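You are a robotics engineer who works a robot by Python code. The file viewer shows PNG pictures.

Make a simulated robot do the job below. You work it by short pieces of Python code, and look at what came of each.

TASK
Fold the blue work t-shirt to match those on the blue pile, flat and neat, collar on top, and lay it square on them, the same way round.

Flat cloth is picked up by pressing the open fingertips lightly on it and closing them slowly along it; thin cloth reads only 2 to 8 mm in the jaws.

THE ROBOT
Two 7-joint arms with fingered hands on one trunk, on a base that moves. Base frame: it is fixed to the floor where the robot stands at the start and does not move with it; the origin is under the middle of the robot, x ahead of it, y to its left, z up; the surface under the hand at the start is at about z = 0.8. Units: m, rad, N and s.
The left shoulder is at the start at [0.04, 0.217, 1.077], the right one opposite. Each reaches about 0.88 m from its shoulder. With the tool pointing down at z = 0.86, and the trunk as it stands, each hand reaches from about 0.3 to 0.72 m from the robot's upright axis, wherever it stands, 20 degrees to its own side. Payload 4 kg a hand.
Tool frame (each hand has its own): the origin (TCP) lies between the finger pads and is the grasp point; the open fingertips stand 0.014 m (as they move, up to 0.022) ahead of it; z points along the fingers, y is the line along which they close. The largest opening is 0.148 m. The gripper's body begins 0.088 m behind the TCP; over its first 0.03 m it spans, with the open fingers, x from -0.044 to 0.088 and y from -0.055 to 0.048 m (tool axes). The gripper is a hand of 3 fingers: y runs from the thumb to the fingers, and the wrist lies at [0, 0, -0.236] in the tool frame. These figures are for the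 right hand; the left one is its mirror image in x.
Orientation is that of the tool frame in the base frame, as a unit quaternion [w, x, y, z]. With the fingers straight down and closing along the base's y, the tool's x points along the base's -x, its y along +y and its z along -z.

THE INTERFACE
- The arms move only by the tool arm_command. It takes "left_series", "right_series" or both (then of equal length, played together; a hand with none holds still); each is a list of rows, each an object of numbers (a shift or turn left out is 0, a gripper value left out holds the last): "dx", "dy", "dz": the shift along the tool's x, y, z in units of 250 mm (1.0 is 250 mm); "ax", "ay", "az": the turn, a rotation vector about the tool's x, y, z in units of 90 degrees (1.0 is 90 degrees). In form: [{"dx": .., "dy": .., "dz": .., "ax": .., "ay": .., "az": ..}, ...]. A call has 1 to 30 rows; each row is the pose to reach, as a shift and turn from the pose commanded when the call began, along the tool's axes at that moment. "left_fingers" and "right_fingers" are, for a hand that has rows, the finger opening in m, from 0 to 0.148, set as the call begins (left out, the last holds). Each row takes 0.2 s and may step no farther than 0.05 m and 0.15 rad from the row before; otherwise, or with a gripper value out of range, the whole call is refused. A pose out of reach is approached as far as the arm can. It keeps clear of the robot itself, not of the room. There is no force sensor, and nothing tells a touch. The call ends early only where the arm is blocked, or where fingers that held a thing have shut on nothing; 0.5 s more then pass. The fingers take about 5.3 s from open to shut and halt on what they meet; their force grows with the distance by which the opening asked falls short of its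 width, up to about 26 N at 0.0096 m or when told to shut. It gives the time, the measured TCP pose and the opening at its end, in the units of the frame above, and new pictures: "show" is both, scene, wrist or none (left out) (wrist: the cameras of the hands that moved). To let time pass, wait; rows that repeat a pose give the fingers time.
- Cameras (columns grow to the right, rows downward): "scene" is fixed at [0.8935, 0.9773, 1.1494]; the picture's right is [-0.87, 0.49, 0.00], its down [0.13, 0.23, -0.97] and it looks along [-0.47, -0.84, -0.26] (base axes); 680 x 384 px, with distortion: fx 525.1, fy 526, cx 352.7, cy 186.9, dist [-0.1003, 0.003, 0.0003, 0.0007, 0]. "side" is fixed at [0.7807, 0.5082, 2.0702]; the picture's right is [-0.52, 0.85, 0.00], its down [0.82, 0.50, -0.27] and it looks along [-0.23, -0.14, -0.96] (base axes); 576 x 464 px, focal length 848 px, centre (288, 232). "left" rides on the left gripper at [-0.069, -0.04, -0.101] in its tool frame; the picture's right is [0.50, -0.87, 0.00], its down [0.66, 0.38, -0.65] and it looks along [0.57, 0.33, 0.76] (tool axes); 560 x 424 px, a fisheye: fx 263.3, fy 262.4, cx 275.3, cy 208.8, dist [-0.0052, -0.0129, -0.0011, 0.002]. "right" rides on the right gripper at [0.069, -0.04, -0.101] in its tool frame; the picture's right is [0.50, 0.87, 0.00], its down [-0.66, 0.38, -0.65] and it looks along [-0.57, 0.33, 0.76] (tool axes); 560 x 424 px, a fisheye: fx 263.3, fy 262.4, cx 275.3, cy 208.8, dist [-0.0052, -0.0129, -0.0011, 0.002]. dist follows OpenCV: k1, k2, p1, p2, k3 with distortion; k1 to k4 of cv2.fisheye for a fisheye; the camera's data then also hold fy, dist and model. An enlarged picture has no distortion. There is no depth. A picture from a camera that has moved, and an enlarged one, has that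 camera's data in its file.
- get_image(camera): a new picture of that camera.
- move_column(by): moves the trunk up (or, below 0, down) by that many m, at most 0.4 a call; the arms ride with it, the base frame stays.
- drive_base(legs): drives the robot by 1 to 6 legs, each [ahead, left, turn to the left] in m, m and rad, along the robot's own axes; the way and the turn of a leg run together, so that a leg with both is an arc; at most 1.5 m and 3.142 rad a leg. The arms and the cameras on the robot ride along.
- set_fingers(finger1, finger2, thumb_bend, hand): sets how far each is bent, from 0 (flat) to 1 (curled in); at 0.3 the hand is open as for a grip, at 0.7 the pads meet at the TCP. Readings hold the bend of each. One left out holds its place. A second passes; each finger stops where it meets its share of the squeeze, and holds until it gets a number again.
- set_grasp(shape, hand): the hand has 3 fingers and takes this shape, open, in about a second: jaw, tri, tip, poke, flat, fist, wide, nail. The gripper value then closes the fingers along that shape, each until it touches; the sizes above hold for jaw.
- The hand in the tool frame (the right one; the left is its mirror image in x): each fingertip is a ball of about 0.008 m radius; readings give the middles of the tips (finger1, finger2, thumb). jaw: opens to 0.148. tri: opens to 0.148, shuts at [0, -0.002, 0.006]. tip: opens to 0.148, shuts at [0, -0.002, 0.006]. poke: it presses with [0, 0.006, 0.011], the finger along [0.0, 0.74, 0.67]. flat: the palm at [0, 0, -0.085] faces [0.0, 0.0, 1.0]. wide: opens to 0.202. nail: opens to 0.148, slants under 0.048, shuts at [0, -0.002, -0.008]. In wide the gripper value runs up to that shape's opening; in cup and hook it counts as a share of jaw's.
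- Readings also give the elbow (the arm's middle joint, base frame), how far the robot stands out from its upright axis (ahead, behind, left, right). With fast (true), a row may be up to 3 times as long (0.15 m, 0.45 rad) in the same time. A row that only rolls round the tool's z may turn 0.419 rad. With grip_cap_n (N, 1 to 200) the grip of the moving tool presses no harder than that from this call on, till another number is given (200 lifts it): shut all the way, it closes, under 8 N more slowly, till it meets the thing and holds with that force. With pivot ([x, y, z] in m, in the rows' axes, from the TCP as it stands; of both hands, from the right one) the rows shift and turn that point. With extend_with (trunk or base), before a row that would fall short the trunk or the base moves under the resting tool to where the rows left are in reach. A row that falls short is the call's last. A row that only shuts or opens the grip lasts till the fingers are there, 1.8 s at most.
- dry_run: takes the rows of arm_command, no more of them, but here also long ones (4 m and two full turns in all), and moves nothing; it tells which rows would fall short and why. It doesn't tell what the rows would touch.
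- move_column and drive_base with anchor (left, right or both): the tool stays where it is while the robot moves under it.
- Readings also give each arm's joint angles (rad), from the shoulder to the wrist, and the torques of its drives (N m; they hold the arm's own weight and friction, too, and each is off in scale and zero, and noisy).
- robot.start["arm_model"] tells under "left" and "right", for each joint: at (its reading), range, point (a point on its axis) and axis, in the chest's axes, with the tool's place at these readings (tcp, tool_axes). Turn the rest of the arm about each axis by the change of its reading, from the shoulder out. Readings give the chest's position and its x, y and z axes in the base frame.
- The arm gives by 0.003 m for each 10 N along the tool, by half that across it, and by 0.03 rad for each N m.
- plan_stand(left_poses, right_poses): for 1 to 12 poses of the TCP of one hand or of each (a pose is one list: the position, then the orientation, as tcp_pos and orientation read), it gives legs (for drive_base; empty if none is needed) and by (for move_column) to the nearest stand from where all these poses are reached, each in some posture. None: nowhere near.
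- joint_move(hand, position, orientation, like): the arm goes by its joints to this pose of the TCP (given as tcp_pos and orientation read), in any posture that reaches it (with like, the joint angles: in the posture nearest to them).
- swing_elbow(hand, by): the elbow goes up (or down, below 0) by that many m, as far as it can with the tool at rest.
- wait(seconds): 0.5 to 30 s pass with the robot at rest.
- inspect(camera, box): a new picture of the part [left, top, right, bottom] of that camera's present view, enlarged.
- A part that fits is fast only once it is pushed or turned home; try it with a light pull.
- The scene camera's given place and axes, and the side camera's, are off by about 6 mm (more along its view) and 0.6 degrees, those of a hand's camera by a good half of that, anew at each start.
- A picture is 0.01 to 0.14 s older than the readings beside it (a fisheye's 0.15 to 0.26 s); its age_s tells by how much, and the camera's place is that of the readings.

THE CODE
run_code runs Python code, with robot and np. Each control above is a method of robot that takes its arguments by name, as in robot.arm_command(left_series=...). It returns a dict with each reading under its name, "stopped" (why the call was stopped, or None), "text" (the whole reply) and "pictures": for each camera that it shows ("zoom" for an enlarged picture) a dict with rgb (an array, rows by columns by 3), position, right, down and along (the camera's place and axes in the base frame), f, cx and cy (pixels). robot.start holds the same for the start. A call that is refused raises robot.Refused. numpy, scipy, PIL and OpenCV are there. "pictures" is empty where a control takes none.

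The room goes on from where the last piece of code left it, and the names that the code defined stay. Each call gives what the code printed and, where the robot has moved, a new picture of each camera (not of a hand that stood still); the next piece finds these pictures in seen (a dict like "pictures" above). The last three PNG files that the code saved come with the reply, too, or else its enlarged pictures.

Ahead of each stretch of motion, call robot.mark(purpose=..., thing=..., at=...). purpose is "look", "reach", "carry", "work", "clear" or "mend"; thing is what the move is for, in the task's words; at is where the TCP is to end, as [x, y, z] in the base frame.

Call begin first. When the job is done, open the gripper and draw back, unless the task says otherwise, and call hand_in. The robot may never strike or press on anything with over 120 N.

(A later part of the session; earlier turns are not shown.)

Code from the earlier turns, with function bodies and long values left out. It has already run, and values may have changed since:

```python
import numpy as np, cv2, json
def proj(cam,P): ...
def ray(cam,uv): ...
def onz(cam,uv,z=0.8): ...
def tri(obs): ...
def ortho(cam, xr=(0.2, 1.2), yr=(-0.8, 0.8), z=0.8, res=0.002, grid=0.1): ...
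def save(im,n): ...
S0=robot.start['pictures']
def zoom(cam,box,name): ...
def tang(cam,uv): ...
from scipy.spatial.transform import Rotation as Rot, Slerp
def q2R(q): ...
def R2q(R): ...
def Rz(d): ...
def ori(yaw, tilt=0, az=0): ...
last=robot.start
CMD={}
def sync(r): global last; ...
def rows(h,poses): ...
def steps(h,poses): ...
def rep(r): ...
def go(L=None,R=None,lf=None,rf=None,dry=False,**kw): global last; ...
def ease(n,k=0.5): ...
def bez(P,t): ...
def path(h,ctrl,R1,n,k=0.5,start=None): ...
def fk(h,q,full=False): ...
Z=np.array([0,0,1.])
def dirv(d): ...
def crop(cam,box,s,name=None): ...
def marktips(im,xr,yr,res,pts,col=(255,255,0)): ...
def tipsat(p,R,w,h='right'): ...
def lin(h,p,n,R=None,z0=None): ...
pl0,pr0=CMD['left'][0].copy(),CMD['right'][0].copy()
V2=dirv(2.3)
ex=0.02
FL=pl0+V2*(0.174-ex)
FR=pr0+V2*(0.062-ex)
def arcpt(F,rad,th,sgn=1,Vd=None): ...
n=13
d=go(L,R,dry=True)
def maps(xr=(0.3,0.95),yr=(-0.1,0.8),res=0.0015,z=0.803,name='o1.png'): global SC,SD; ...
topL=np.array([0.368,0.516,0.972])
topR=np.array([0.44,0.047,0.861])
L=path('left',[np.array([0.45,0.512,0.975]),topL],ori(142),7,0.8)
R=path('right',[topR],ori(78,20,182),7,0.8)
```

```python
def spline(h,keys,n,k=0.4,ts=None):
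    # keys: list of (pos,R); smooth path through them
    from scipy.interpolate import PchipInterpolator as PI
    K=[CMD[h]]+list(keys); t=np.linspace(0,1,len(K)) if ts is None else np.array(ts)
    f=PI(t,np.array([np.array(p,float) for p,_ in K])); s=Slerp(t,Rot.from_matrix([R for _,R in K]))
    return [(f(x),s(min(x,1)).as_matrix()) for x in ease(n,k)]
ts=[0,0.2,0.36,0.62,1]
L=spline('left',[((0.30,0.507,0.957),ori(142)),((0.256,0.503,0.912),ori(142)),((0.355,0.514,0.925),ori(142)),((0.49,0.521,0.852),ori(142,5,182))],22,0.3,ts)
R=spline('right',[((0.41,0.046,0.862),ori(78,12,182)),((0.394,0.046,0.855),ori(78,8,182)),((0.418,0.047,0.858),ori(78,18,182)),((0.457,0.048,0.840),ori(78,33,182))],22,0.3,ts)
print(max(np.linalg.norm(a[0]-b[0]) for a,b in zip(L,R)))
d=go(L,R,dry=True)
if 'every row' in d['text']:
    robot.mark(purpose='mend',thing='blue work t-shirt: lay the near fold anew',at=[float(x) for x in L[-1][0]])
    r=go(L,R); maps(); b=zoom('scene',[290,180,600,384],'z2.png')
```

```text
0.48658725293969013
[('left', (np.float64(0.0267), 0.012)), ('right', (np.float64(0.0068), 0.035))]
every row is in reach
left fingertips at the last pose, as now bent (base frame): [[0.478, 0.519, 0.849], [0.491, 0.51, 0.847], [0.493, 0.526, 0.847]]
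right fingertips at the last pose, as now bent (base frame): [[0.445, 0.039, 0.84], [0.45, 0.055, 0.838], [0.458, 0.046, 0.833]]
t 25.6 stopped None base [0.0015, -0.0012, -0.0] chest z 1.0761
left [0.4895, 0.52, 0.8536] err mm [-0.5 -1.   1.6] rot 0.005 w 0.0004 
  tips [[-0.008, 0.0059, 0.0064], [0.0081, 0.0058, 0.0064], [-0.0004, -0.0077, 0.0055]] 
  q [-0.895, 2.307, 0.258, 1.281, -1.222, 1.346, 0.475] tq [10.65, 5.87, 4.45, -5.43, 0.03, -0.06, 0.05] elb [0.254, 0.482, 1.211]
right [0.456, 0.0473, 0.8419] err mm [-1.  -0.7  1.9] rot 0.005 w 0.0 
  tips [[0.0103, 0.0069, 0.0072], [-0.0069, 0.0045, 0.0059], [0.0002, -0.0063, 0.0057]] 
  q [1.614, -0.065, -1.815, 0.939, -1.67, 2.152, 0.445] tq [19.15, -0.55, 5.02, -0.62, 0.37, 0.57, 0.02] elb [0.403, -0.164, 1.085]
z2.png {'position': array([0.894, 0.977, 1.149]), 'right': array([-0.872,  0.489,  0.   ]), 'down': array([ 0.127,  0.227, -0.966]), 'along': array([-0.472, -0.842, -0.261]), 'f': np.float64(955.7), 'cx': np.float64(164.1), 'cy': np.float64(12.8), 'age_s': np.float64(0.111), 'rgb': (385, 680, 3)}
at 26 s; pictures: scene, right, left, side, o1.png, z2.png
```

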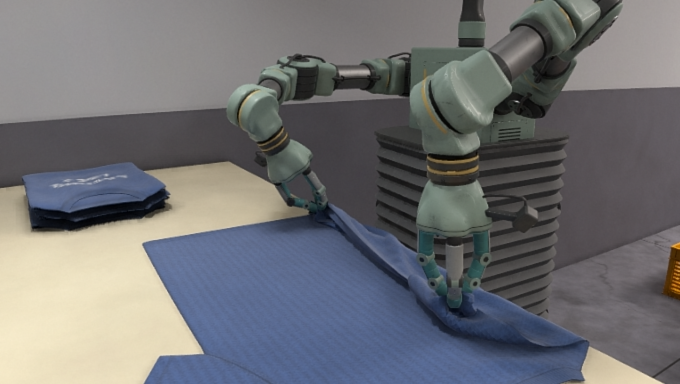

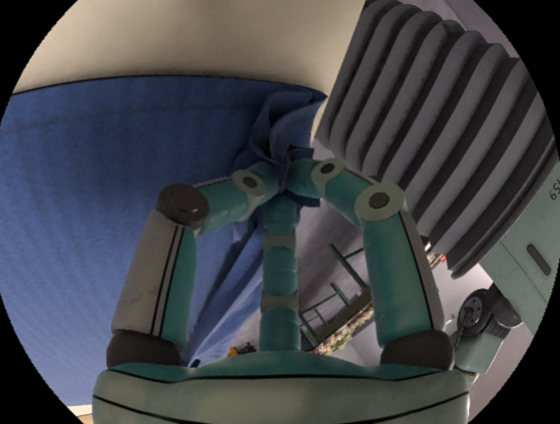

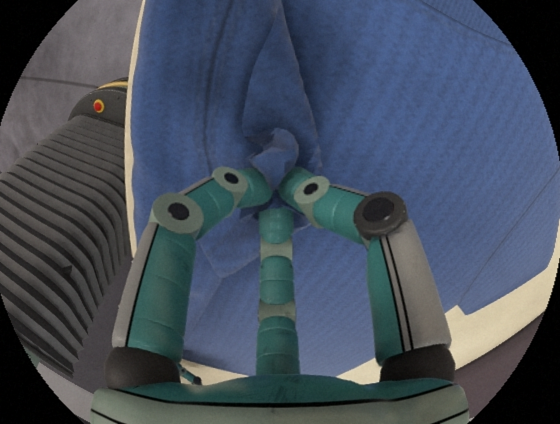

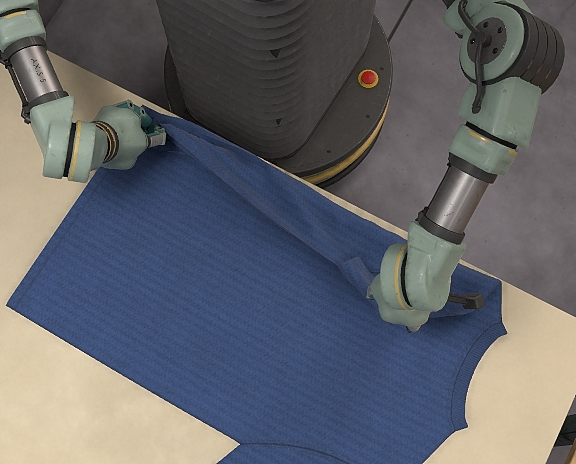

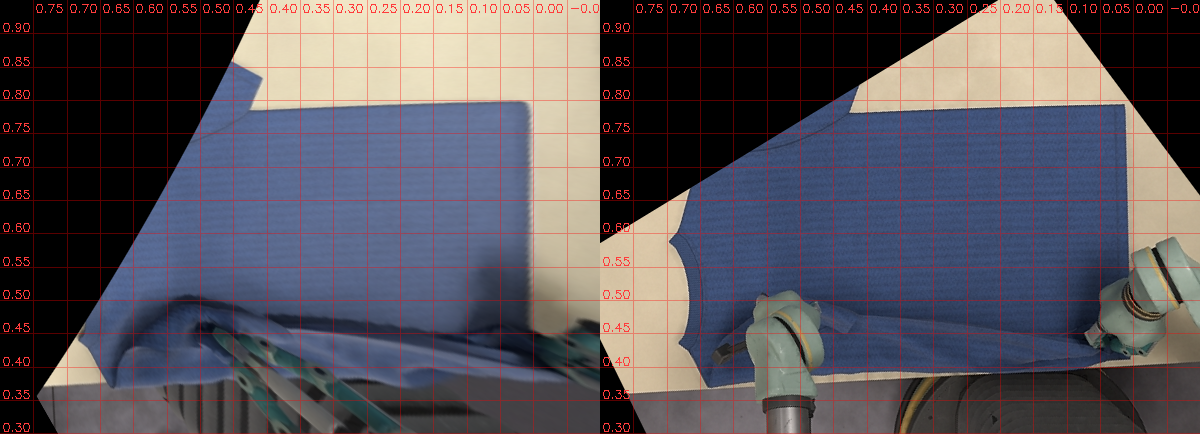

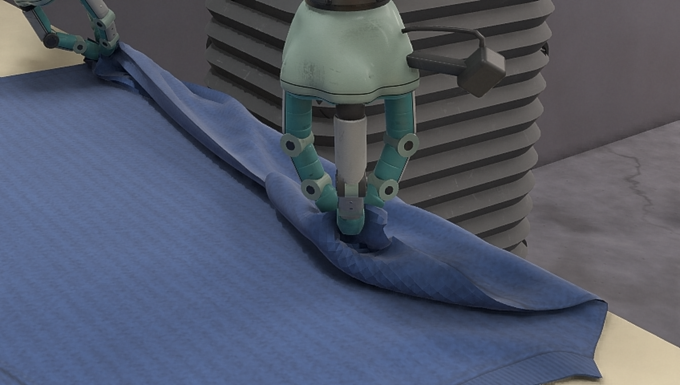

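```python
S4=dict(seen)
def handcam(h,p,R):
    c=dict(S0[h]); Rs=q2R(robot.start[h+'_orientation']); ps=np.array(robot.start[h+'_tcp_pos'])
    M=R@Rs.T; c['position']=np.array(p)+M@(S0[h]['position']-ps)
    for k in('right','down','along'): c[k]=M@S0[h][k]
    return c
c13=handcam('left',[0.2393,0.4996,0.8666],ori(142)); c20=handcam('left',[0.3677,0.5149,0.9734],ori(142))
print('right leg foot',onz(c13,(243,257),0).round(3),'left leg foot',onz(c13,(350,0),0).round(3),onz(c13,(390,0),0).round(3))
for n,uv in [('far tip',(527,215)),('far low',(470,252)),('far armpit',(463,245)),('far shoulder',(521,112)),('collar far',(497,65))]:
    print(n,onz(c20,uv,0.802).round(3))
save(ortho(S4['left'],(0.3,1.0),(0.2,0.8),0.802,0.001,0.05),'o1.png')
def shoulders(x,y,hd):
    return [np.array([x,y,1.077])+Rz(hd)@np.array([0.0385,s*0.2165,0]) for s in(1,-1)]
def colh(phi): return 0.152*abs(np.cos(np.radians(phi)))+0.085*abs(np.sin(np.radians(phi)))+0.07
def edge_x(y): return 0.402-0.055*y
gLf=np.array([0.862,0.525,0.814+0.236]); gRf=np.array([0.760,0.047,0.814+0.236])
for hd in(3,-4,-8,-12,-16):
  for y in(0.24,0.28,0.32):
    x=edge_x(y)-colh(hd-3.2)-0.016; a,b=shoulders(x,y,hd); print(hd,y,round(x,3),np.linalg.norm(gLf-a).round(3),np.linalg.norm(gRf-b).round(3))
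```

```text
right leg foot [ 0.489 -0.621  0.   ] left leg foot [0.409 0.77  0.   ] [0.536 0.854 0.   ]
far tip [0.941 0.557 0.802]
far low [0.854 0.411 0.802]
far armpit [0.808 0.42  0.802]
far shoulder [0.692 0.68  0.802]
collar far [0.596 0.697 0.802]
3 0.24 0.151 0.688 0.561
3 0.28 0.148 0.688 0.563
3 0.32 0.146 0.689 0.568
-4 0.24 0.141 0.672 0.597
-4 0.28 0.139 0.671 0.598
-4 0.32 0.137 0.672 0.603
-8 0.24 0.137 0.661 0.616
-8 0.28 0.135 0.66 0.618
-8 0.32 0.133 0.662 0.622
-12 0.24 0.134 0.651 0.635
-12 0.28 0.132 0.65 0.636
-12 0.32 0.129 0.65 0.641
-16 0.24 0.131 0.641 0.652
-16 0.28 0.129 0.639 0.654
-16 0.32 0.127 0.639 0.659
at 26 s; pictures: o1.png
```

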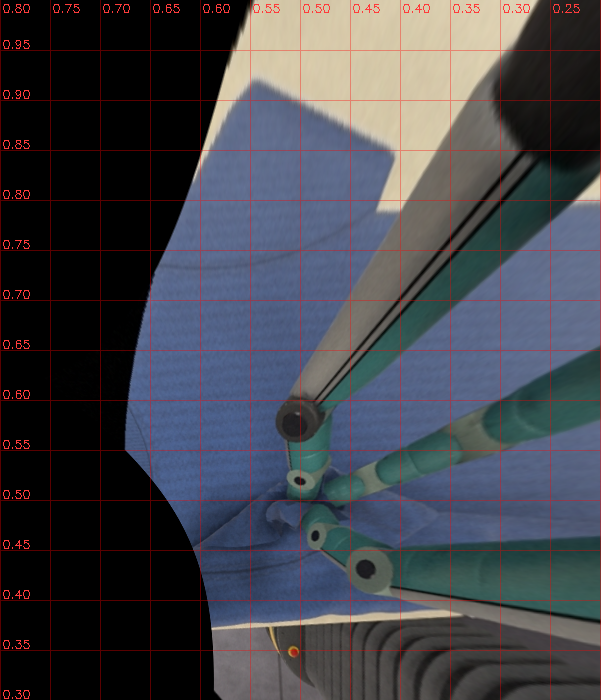

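```python
def leg_to(x,y,hd):
    bx,by,bh=last['robot x, y, heading']; t=np.radians(hd)-bh
    d=Rz(-np.degrees(bh+t/2))@np.array([x-bx,y-by,0]); s=1 if abs(t)<1e-4 else np.sin(t/2)/(t/2)
    return [float(d[0]/s),float(d[1]/s),float(t)]
lg=leg_to(0.125,0.27,-13); print(lg)
robot.mark(purpose='work',thing='blue work t-shirt: step up to the table to finish the near fold',at=[float(x) for x in CMD['left'][0]])
r=robot.drive_base(legs=[lg],anchor='both'); rep(r); print(r['text'][:300]); sync(r)
maps()
```

```text
[0.09220306226082722, 0.284046175320372, -0.22689280275926285]
t 32.5 stopped None base [0.1207, 0.2795, -0.219] chest z 1.0772
left [0.4847, 0.5327, 0.8541] err mm [-5.3 11.7  2.1] rot 0.009 w 0.0004 
  tips [[-0.008, 0.0059, 0.0064], [0.0081, 0.0058, 0.0064], [-0.0004, -0.0077, 0.0055]] 
  q [-0.496, 2.309, 0.127, 2.409, -1.567, 0.96, 1.822] tq [7.24, 6.16, 4.65, -1.37, 0.2, 0.1, 0.06] elb [0.407, 0.714, 1.282]
right [0.4547, 0.0595, 0.8415] err mm [-2.3 11.5  1.5] rot 0.002 w 0.0 
  tips [[0.0103, 0.0069, 0.0072], [-0.0069, 0.0045, 0.0059], [0.0002, -0.0063, 0.0057]] 
  q [1.681, 0.475, -1.85, 1.731, -1.73, 2.044, 0.501] tq [17.64, -0.06, 6.25, 0.54, 0.39, 0.49, 0.08] elb [0.411, -0.15, 1.107]
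t: 32.5
left_tcp_pos: [0.4847, 0.5327, 0.8541]
left_orientation: [0.016, 0.946, -0.321, -0.04]
left_width: 0.0004
left_shape: jaw
left_bend: [0.69, 0.69, 0.7]
left_fingertips: [[-0.008, 0.0059, 0.0064], [0.0081, 0.0058, 0.0064], [-0.0004, -0.0077, 0.0055]]
left_joint angles: [-0.496, 2.309, 0.127, 2
at 33 s; pictures: scene, right, left, side, o1.png
```

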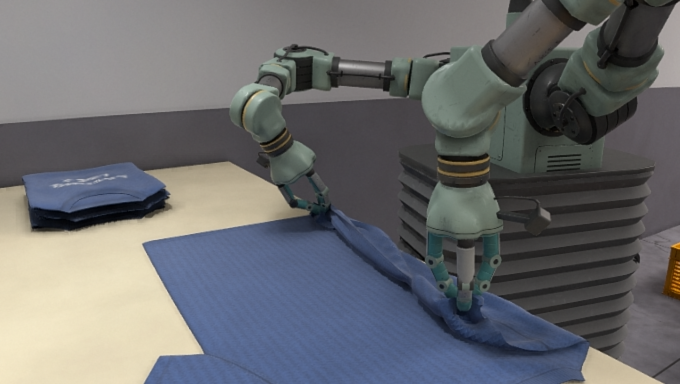

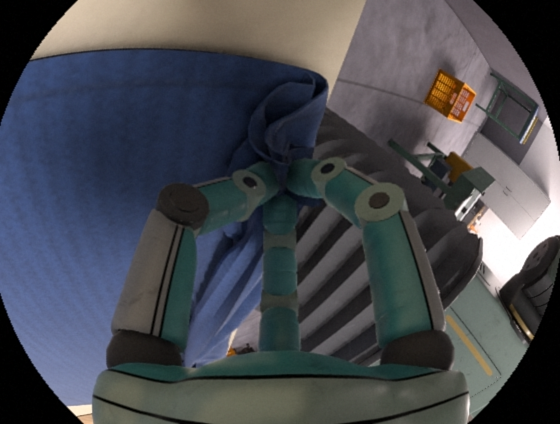

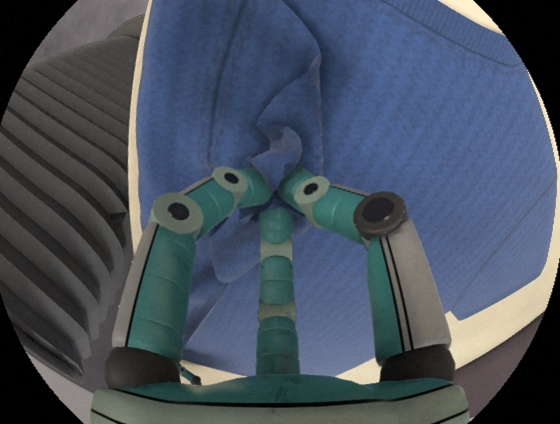

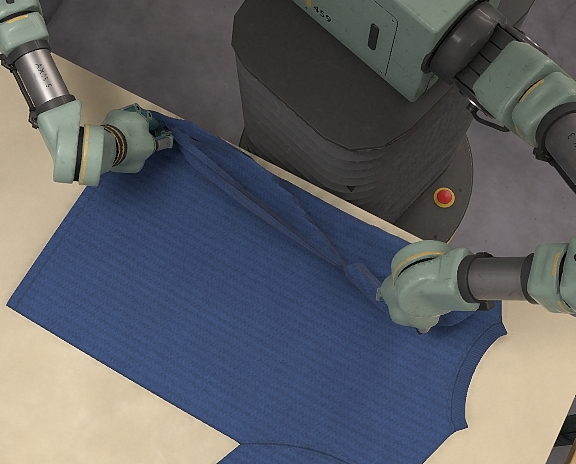

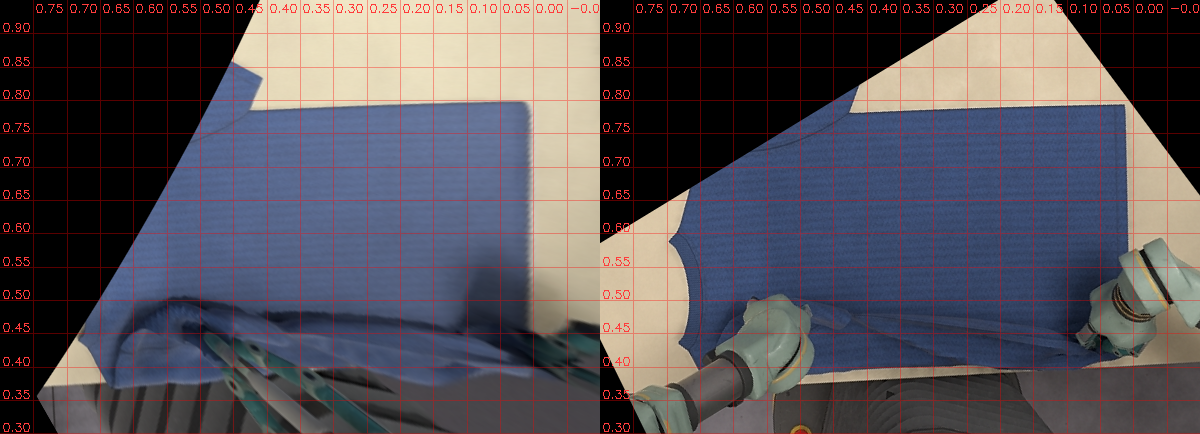

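```python
eL=np.array([0.548,0.527,0.842]); eR=np.array([0.484,0.052,0.840])
L=path('left',[np.array([0.52,0.53,0.86]),eL],ori(142,52,182),10,0.5); R=path('right',[np.array([0.47,0.054,0.846]),eR],ori(78,58,182),10,0.5)
d=go(L,R,dry=True)
if 'every row' in d['text']:
    robot.mark(purpose='work',thing='blue work t-shirt: lay the near flap down',at=eL.tolist())
    r=go(L,R); maps(); b=zoom('scene',[290,180,600,384],'z2.png'); c=zoom('side',[110,90,390,310],'z3.png')
```

```text
[('left', (np.float64(0.0081), 0.102)), ('right', (np.float64(0.0038), 0.054))]
every row is in reach
left fingertips at the last pose, as now bent (base frame): [[0.537, 0.527, 0.846], [0.545, 0.517, 0.836], [0.546, 0.533, 0.834]]
right fingertips at the last pose, as now bent (base frame): [[0.474, 0.044, 0.844], [0.477, 0.06, 0.839], [0.483, 0.051, 0.831]]
t 35.9 stopped None base [0.1206, 0.2794, -0.219] chest z 1.0774
left [0.5484, 0.5267, 0.8421] err mm [ 0.4 -0.3  0.1] rot 0.003 w 0.0004 
  tips [[-0.008, 0.0059, 0.0064], [0.0081, 0.0058, 0.0064], [-0.0004, -0.0077, 0.0055]] 
  q [-1.147, 2.553, 0.332, 1.417, -1.065, 1.932, 0.595] tq [13.23, 2.47, 3.56, -3.74, 0.22, 0.46, 0.02] elb [0.536, 0.61, 1.18]
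right [0.4849, 0.0517, 0.8395] err mm [ 0.9 -0.3 -0.5] rot 0.003 w 0.0 
  tips [[0.0103, 0.0069, 0.0072], [-0.0069, 0.0045, 0.0059], [0.0002, -0.0063, 0.0057]] 
  q [1.67, 0.173, -2.229, 1.131, -1.66, 2.512, -0.232] tq [19.29, 0.14, 4.64, -0.9, 0.31, 0.57, 0.13] elb [0.459, -0.057, 1.096]
z2.png {'position': array([0.894, 0.977, 1.149]), 'right': array([-0.872,  0.489,  0.   ]), 'down': array([ 0.127,  0.227, -0.966]), 'along': array([-0.472, -0.842, -0.261]), 'f': np.float64(955.7), 'cx': np.float64(164.1), 'cy': np.float64(12.8), 'age_s': np.float64(0.111), 'rgb': (385, 680, 3)}
z3.png {'position': array([0.781, 0.508, 2.07 ]), 'right': array([-0.521,  0.854,  0.   ]), 'down': array([ 0.821,  0.501, -0.274]), 'along': array([-0.234, -0.143, -0.962]), 'f': np.float64(1743.4), 'cx': np.float64(366.2), 'cy': np.float64(297.8), 'age_s': np.float64(0.119), 'rgb': (464, 576, 3)}
at 36 s; pictures: scene, right, left, side, o1.png, z2.png, z3.png
```

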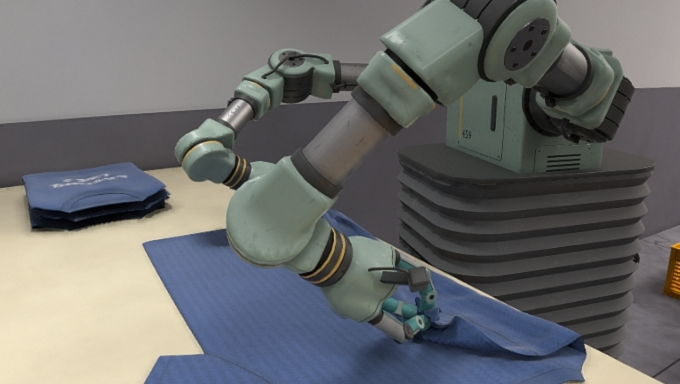

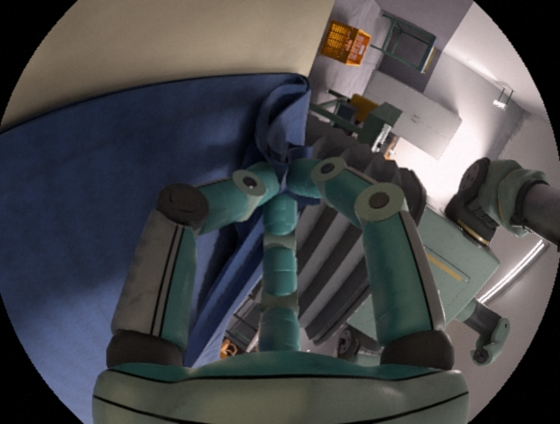

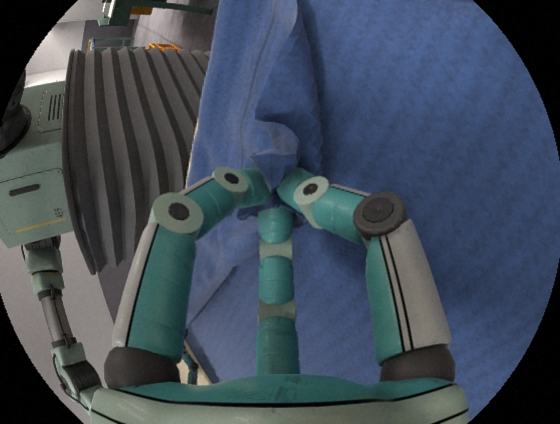

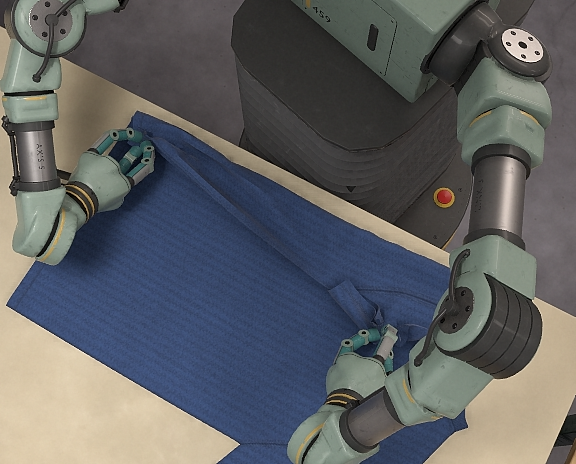

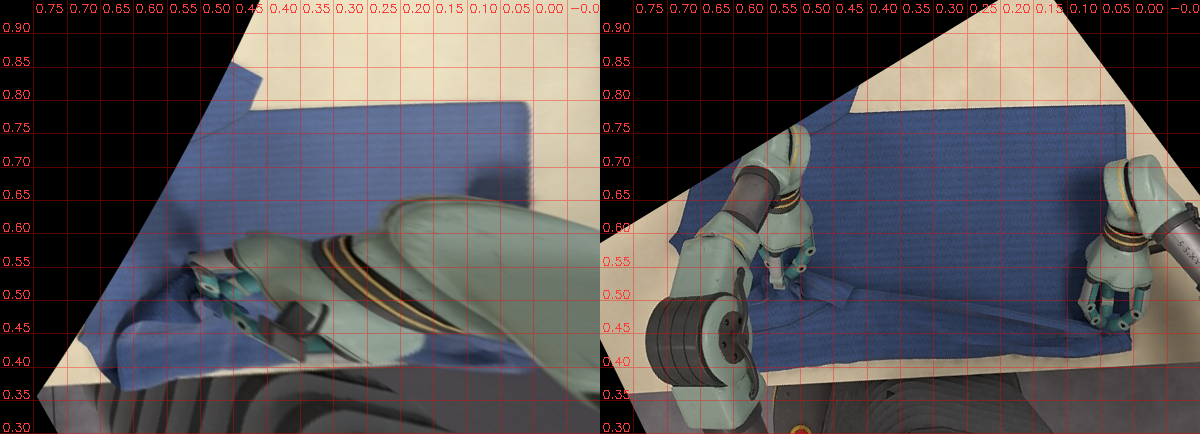

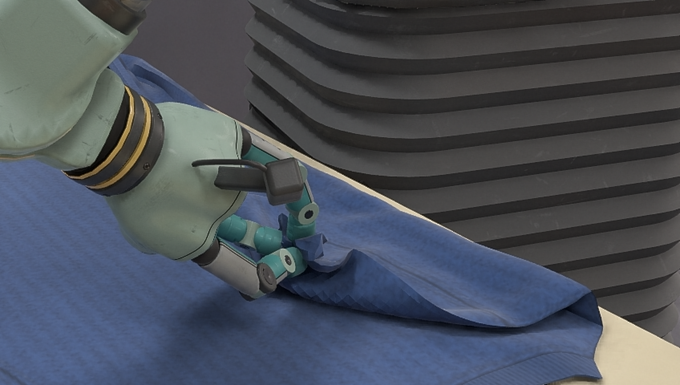

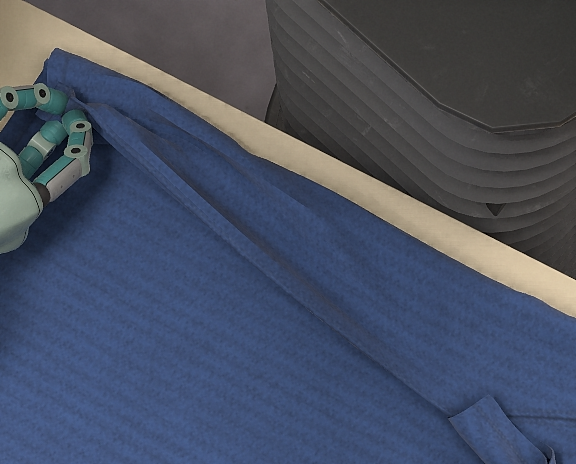

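```python
pl,pr=CMD['left'][0].copy(),CMD['right'][0].copy()
ts=[0,0.3,0.55,1]
L=spline('left',[(pl+[0.008,0,0.009],ori(142,52,182)),(pl+[0.04,0,0.022],ori(140,44,182)),((0.68,0.527,0.915),ori(126,12,182))],17,0.2,ts)
R=spline('right',[(pr+[0.006,0,0.010],ori(78,58,182)),(pr+[0.035,0,0.024],ori(76,48,182)),((0.61,0.045,0.915),ori(64,12,182))],17,0.2,ts)
d=go(L,R,dry=True)
if 'every row' in d['text']:
    robot.mark(purpose='clear',thing='near flap of the blue work t-shirt',at=[float(x) for x in L[-1][0]])
    r=go(L,R,lf=0.05,rf=0.05); maps(); b=zoom('scene',[290,180,600,384],'z2.png'); c=zoom('side',[110,90,510,400],'z3.png')
```

```text
[('left', (np.float64(0.0146), 0.086)), ('right', (np.float64(0.0147), 0.094))]
every row is in reach
left fingertips at the last pose, as now bent (base frame): [[0.669, 0.53, 0.911], [0.679, 0.517, 0.909], [0.685, 0.531, 0.907]]
right fingertips at the last pose, as now bent (base frame): [[0.598, 0.039, 0.91], [0.608, 0.054, 0.909], [0.615, 0.042, 0.908]]
t 40.0 stopped None base [0.1206, 0.2794, -0.219] chest z 1.0773
left [0.6804, 0.5268, 0.9152] err mm [ 0.4 -0.2  0.2] rot 0.002 w 0.0507 
  tips [[-0.0286, 0.0175, 0.0062], [0.0285, 0.0173, 0.0065], [0.0003, -0.0337, 0.0063]] 
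  q [-0.881, 2.442, 0.541, 1.456, -1.307, 1.6, 0.684] tq [11.75, 4.81, 5.82, -4.18, 0.13, 0.08, 0.04] elb [0.49, 0.65, 1.242]
right [0.6093, 0.0452, 0.9147] err mm [-0.7  0.2 -0.3] rot 0.005 w 0.0507 
  tips [[0.0272, 0.0179, 0.0061], [-0.0288, 0.0159, 0.0062], [0.0, -0.033, 0.0066]] 
  q [1.855, 0.356, -1.848, 1.337, -1.801, 1.991, 0.496] tq [19.75, -0.97, 5.93, -0.66, 0.09, 0.17, 0.08] elb [0.423, -0.111, 1.169]
z2.png {'position': array([0.894, 0.977, 1.149]), 'right': array([-0.872,  0.489,  0.   ]), 'down': array([ 0.127,  0.227, -0.966]), 'along': array([-0.472, -0.842, -0.261]), 'f': np.float64(955.7), 'cx': np.float64(164.1), 'cy': np.float64(12.8), 'age_s': np.float64(0.127), 'rgb': (385, 680, 3)}
z3.png {'position': array([0.781, 0.508, 2.07 ]), 'right': array([-0.521,  0.854,  0.   ]), 'down': array([ 0.821,  0.501, -0.274]), 'along': array([-0.234, -0.143, -0.962]), 'f': np.float64(1220.4), 'cx': np.float64(256.3), 'cy': np.float64(213.3), 'age_s': np.float64(0.135), 'rgb': (464, 576, 3)}
at 40 s; pictures: scene, right, left, side, o1.png, z2.png, z3.png
```

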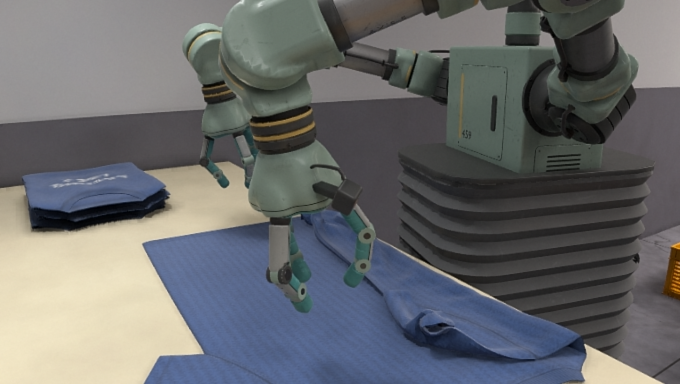

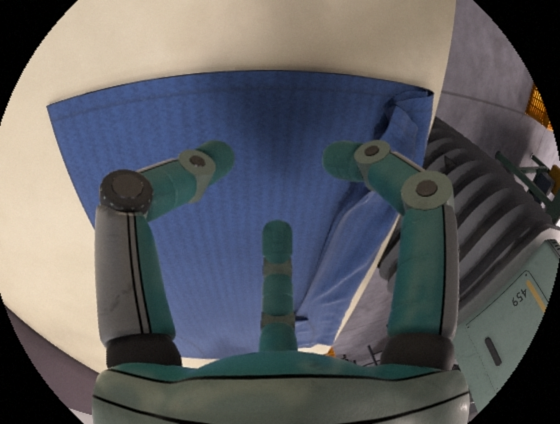

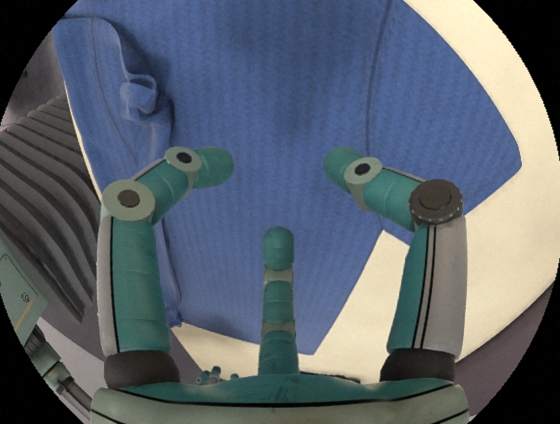

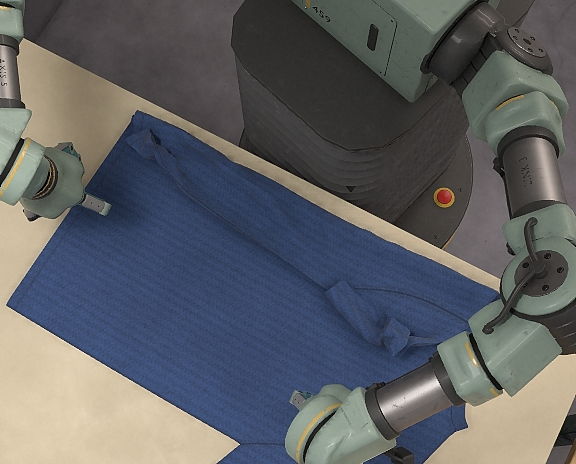

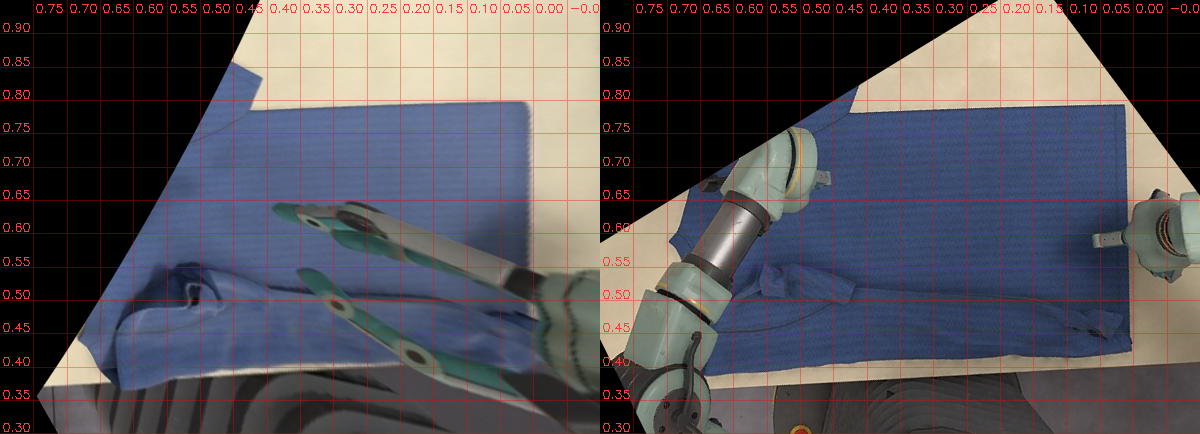

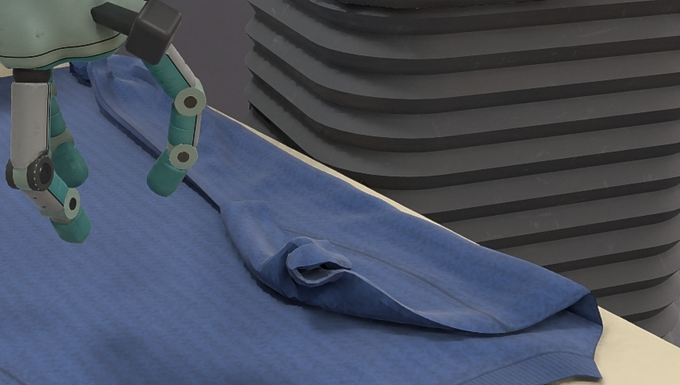

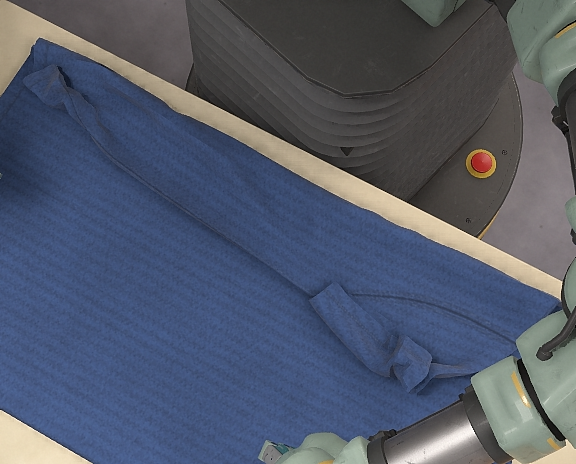

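```python
a=zoom('side',[320,270,450,375],'a.png'); b=zoom('side',[110,100,215,200],'b.png'); c=zoom('scene',[370,280,500,365],'c.png'); d=zoom('left',[60,20,200,160],'d.png'); e=zoom('right',[350,70,450,170],'e.png'); f=zoom('scene',[285,195,365,255],'f.png')
def hs(*ims,h=520): return np.hstack([cv2.resize(i,(int(i.shape[1]*h/i.shape[0]),h)) for i in ims])
save(hs(a['rgb'],d['rgb']),'z1.png'); save(hs(b['rgb'],e['rgb']),'z2.png'); save(np.vstack([c['rgb'],f['rgb']]),'z3.png')
ZS=(a,b,c,d,e,f)
```

```text
a.png {'position': array([0.781, 0.508, 2.07 ]), 'right': array([-0.521,  0.854,  0.   ]), 'down': array([ 0.821,  0.501, -0.274]), 'along': array([-0.234, -0.143, -0.962]), 'f': np.float64(3745.1), 'cx': np.float64(-140.6), 'cy': np.float64(-167.9), 'age_s': np.float64(0.135), 'rgb': (464, 576, 3)}
b.png {'position': array([0.781, 0.508, 2.07 ]), 'right': array([-0.521,  0.854,  0.   ]), 'down': array([ 0.821,  0.501, -0.274]), 'along': array([-0.234, -0.143, -0.962]), 'f': np.float64(3932.4), 'cx': np.float64(870.3), 'cy': np.float64(612.5), 'age_s': np.float64(0.135), 'rgb': (464, 576, 3)}
c.png {'position': array([0.894, 0.977, 1.149]), 'right': array([-0.872,  0.489,  0.   ]), 'down': array([ 0.127,  0.227, -0.966]), 'along': array([-0.472, -0.842, -0.261]), 'f': np.float64(2294.4), 'cx': np.float64(-26.2), 'cy': np.float64(-407.3), 'age_s': np.float64(0.127), 'rgb': (385, 680, 3)}
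d.png {'position': array([0.694, 0.607, 1.015]), 'right': array([ 0.972,  0.1  , -0.212]), 'down': array([ 0.214, -0.748,  0.628]), 'along': array([-0.095, -0.656, -0.748]), 'f': np.float64(453.0), 'cx': np.float64(694.8), 'cy': np.float64(629.5), 'age_s': np.float64(0.206), 'rgb': (560, 560, 3)}
e.png {'position': array([ 0.636, -0.034,  1.013]), 'right': array([-0.975, -0.072,  0.21 ]), 'down': array([0.082, 0.761, 0.643]), 'along': array([-0.206,  0.644, -0.736]), 'f': np.float64(918.1), 'cx': np.float64(-269.9), 'cy': np.float64(681.0), 'age_s': np.float64(0.202), 'rgb': (560, 560, 3)}
f.png {'position': array([0.894, 0.977, 1.149]), 'right': array([-0.872,  0.489,  0.   ]), 'down': array([ 0.127,  0.227, -0.966]), 'along': array([-0.472, -0.842, -0.261]), 'f': np.float64(3361.3), 'cx': np.float64(518.0), 'cy': np.float64(-51.7), 'age_s': np.float64(0.127), 'rgb': (385, 680, 3)}
at 40 s; pictures: z1.png, z2.png, z3.png
```

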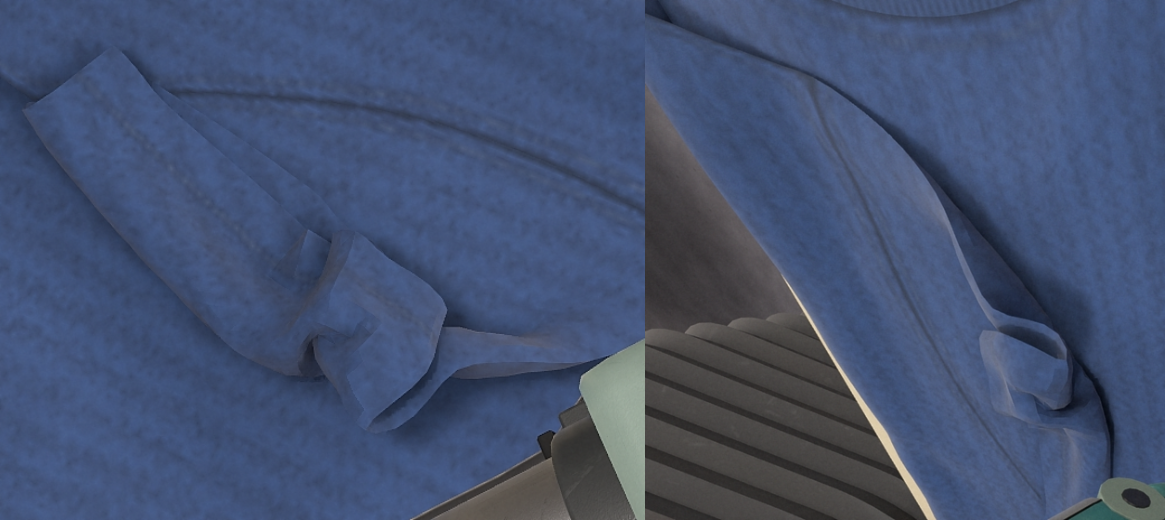

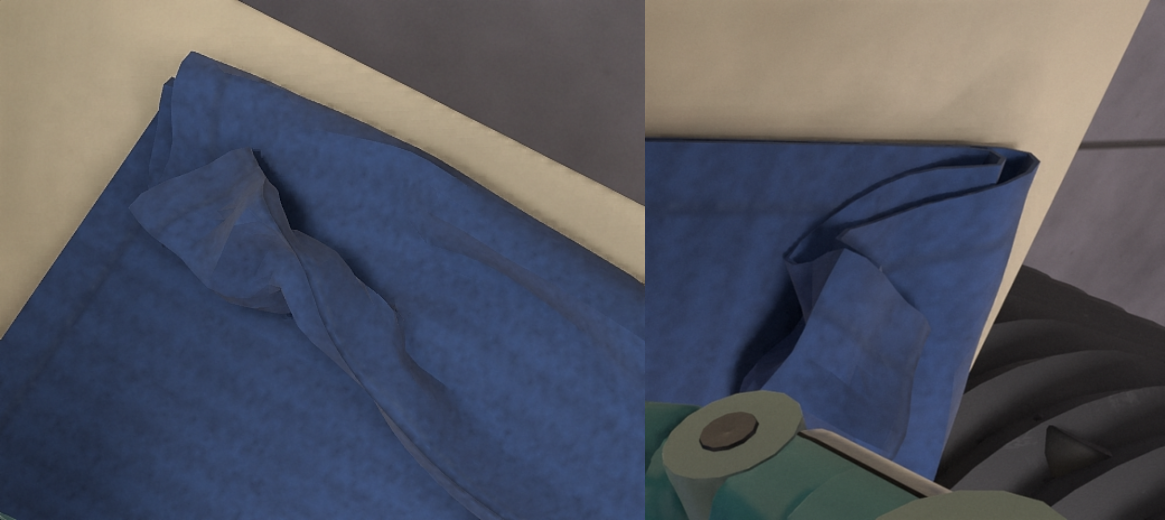

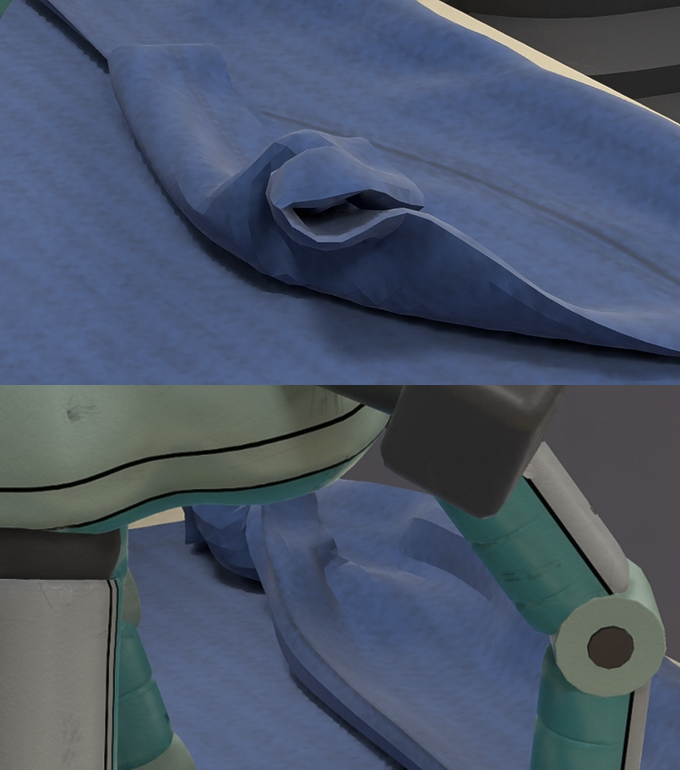

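```python
a,b,c,d,e,f=ZS
o1=ortho(a,(0.38,0.63),(0.38,0.63),0.815,0.0005,0.025); o2=ortho(b,(0.38,0.63),(-0.02,0.23),0.815,0.0005,0.025)
n=min(o1.shape[0],o2.shape[0]); save(np.hstack([o1[:n],o2[:n]]),'o1.png')
k=464/520
print('tuft corner',tri([(a,(445*k,322*k)),(c,(423,205))]))
print('tuft front',tri([(a,(368*k,430*k)),(c,(272,203))]))
print('low corner',tri([(a,(112*k,46*k)),(c,(215,47))]))
k2=560/520
print('hem curl a',tri([(b,(252*k,148*k)),(e,((930-645)*k2,325*k2))]))
print('hem curl b',tri([(b,(128*k,208*k)),(e,((843-645)*k2,248*k2))]))
print('hem fold',tri([(b,(191*k,51*k)),(e,((1039-645)*k2,163*k2))]))
```

```text
tuft corner (array([0.52126565, 0.55848358, 0.83286771]), [array([-1.2,  0.3]), array([ 1.7, -0.2])])
tuft front (array([0.56473059, 0.55320257, 0.84337756]), [array([-7.1,  3.5]), array([10.1, -1.2])])
low corner (array([0.49770658, 0.43074125, 0.81821048]), [array([-2.7,  1.3]), array([ 3.4, -0.4])])
hem curl a (array([0.4436071 , 0.04245926, 0.81998375]), [array([-1.9, -8.4]), array([-12.9,   5.5])])
hem curl b (array([0.48035164, 0.02235786, 0.82136275]), [array([-1.1, -6.7]), array([-10.7,   4.9])])
hem fold (array([0.42466004, 0.00486689, 0.81106288]), [array([-2.7, -7.3]), array([-12.9,   7.4])])
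at 40 s; pictures: o1.png
```

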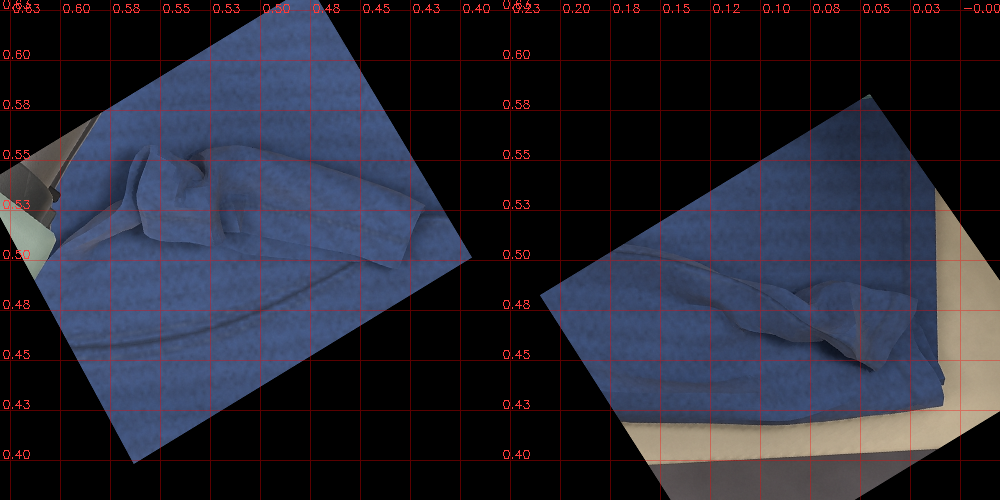

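```python
def spread_pose(hold,az,yaw,w,dh=0.0045):
    # hold: centre of the holding tip; the other two lie toward azimuth az, dh higher
    r=(w+0.016)/2; t=np.degrees(np.arcsin(min(dh/(1.5*r),0.2))); R=ori(yaw,t,az)
    loc=ori(yaw).T@(-dirv(az)*r)+np.array([0,0,0.006])
    return (np.array(hold)-R@loc,R)
hL=np.array([0.470,0.527,0.810]); hR=np.array([0.431,0.085,0.810])
azL,yawL=-3,147; azR,yawR=-10,20
sL=spread_pose(hL,azL,yawL,0.014); sR=spread_pose(hR,azR,yawR,0.014)
print(np.round(tipsat(*sL,0.014),4),np.round(tipsat(*sR,0.014),4))
L=path('left',[np.array([0.53,0.527,0.92]),np.array([0.455,0.527,0.90]),sL[0]+[-0.02,0,0.03],sL[0]],sL[1],16,0.7)
R=path('right',[np.array([0.49,0.07,0.91]),np.array([0.42,0.085,0.89]),sR[0]+[-0.018,0.003,0.025],sR[0]],sR[1],16,0.7)
d=go(L,R,dry=True)
if 'every row' in d['text']:
    robot.mark(purpose='mend',thing='curled sleeve end and hem corner of the blue work t-shirt',at=[float(x) for x in sL[0]])
    r=go(L,R,lf=0.014,rf=0.014); zl=zoom('left',[180,110,380,290],'z1.png'); zr=zoom('right',[180,110,380,290],'z2.png');c=zoom('scene',[370,260,520,365],'z3.png')
```

```text
[[0.4913 0.5129 0.8145]
 [0.47   0.527  0.81  ]
 [0.4927 0.5388 0.8145]] [[0.431  0.085  0.81  ]
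 [0.455  0.094  0.8145]
 [0.4505 0.0684 0.8145]]
[('left', (np.float64(0.0294), 0.046)), ('right', (np.float64(0.0251), 0.073))]
left hand would fall short: row 10, 11, 12, 13, 14, 15, 16 (row 10: joint 4 at its end (1 is at the shoulder); short by 0.011 m and 0.035 rad; the last pose is in reach with the trunk moved by 0.15 m; with extend_with the robot looks for a place from which the rows are in reach)
left fingertips at the last pose, as now bent (base frame): [[0.452, 0.528, 0.806], [0.499, 0.496, 0.816], [0.502, 0.554, 0.816]]
right fingertips at the last pose, as now bent (base frame): [[0.414, 0.089, 0.806], [0.467, 0.108, 0.816], [0.457, 0.052, 0.816]]
at 40 s; pictures: scene, side
```

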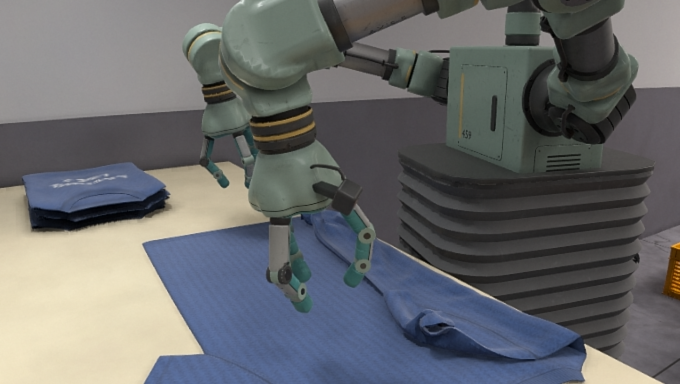

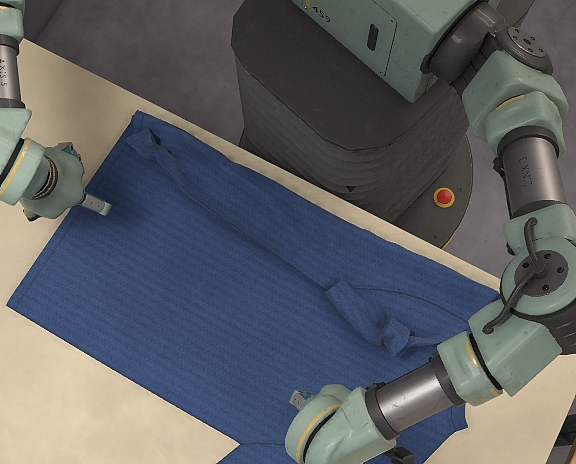

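```python
def spread_pose(hold,az,yaw,w,dh=0.0045,tmax=10):
    r=(w+0.016)/2; t=min(tmax,np.degrees(np.arcsin(min(dh/(1.5*r),0.2)))); R=ori(yaw,t,az)
    loc=ori(yaw).T@(-dirv(az)*r)+np.array([0,0,0.006])
    return (np.array(hold)-R@loc,R)
hL=np.array([0.472,0.529,0.8105])
sL=spread_pose(hL,azL,yawL,0.014,tmax=3.5); sR=spread_pose(hR,azR,yawR,0.014)
L=path('left',[np.array([0.53,0.529,0.92]),np.array([0.468,0.529,0.90]),sL[0]+[-0.012,0,0.03],sL[0]],sL[1],16,0.7)
R=path('right',[np.array([0.49,0.07,0.91]),np.array([0.42,0.085,0.89]),sR[0]+[-0.018,0.003,0.025],sR[0]],sR[1],16,0.7)
d=go(L,R,dry=True)
if 'every row' in d['text']:
    robot.mark(purpose='mend',thing='curled sleeve end and hem corner of the blue work t-shirt',at=[float(x) for x in sL[0]])
    r=go(L,R,lf=0.014,rf=0.014); zl=zoom('left',[180,110,380,290],'z1.png'); zr=zoom('right',[180,110,380,290],'z2.png');c=zoom('scene',[370,260,520,365],'z3.png')
```

```text
[('left', (np.float64(0.0283), 0.038)), ('right', (np.float64(0.0251), 0.072))]
every row is in reach
left fingertips at the last pose, as now bent (base frame): [[0.454, 0.53, 0.809], [0.502, 0.498, 0.812], [0.505, 0.556, 0.812]]
right fingertips at the last pose, as now bent (base frame): [[0.414, 0.089, 0.806], [0.468, 0.108, 0.815], [0.457, 0.052, 0.815]]
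t 43.8 stopped None base [0.1206, 0.2794, -0.219] chest z 1.0775
left [0.487, 0.5278, 0.8182] err mm [ 0.4 -0.4  0.8] rot 0.004 w 0.0144 
  tips [[-0.0129, 0.0071, 0.0059], [0.0119, 0.0072, 0.0062], [0.0, -0.0146, 0.0052]] 
  q [-0.698, 2.091, 0.344, 2.517, -2.066, 1.178, 2.169] tq [6.22, 6.1, 4.74, -0.35, -0.18, -0.12, 0.08] elb [0.416, 0.757, 1.206]
right [0.4431, 0.0828, 0.8187] err mm [-1.4  0.2  0.2] rot 0.007 w 0.0148 
  tips [[0.0119, 0.0075, 0.0063], [-0.0139, 0.0077, 0.0061], [-0.0005, -0.0141, 0.0066]] 
  q [1.585, 0.613, -1.698, 2.438, -2.409, 1.84, 2.257] tq [12.94, 0.24, 4.88, 0.62, -0.02, 0.04, 0.02] elb [0.381, -0.189, 1.079]
z1.png {'position': array([0.446, 0.599, 0.917]), 'right': array([0.891, 0.451, 0.046]), 'down': array([ 0.305, -0.672,  0.674]), 'along': array([ 0.335, -0.587, -0.737]), 'f': np.float64(663.4), 'cx': np.float64(265.2), 'cy': np.float64(306.8), 'age_s': np.float64(0.187), 'rgb': (560, 560, 3)}
z2.png {'position': array([0.376, 0.024, 0.911]), 'right': array([-0.757,  0.636, -0.148]), 'down': array([0.368, 0.602, 0.708]), 'along': array([ 0.54 ,  0.482, -0.69 ]), 'f': np.float64(663.4), 'cx': np.float64(265.2), 'cy': np.float64(306.8), 'age_s': np.float64(0.217), 'rgb': (560, 560, 3)}
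z3.png {'position': array([0.894, 0.977, 1.149]), 'right': array([-0.872,  0.489,  0.   ]), 'down': array([ 0.127,  0.227, -0.966]), 'along': array([-0.472, -0.842, -0.261]), 'f': np.float64(1860.9), 'cx': np.float64(6.3), 'cy': np.float64(-259.3), 'age_s': np.float64(0.109), 'rgb': (385, 680, 3)}
at 44 s; pictures: scene, right, left, side, z1.png, z2.png, z3.png
```

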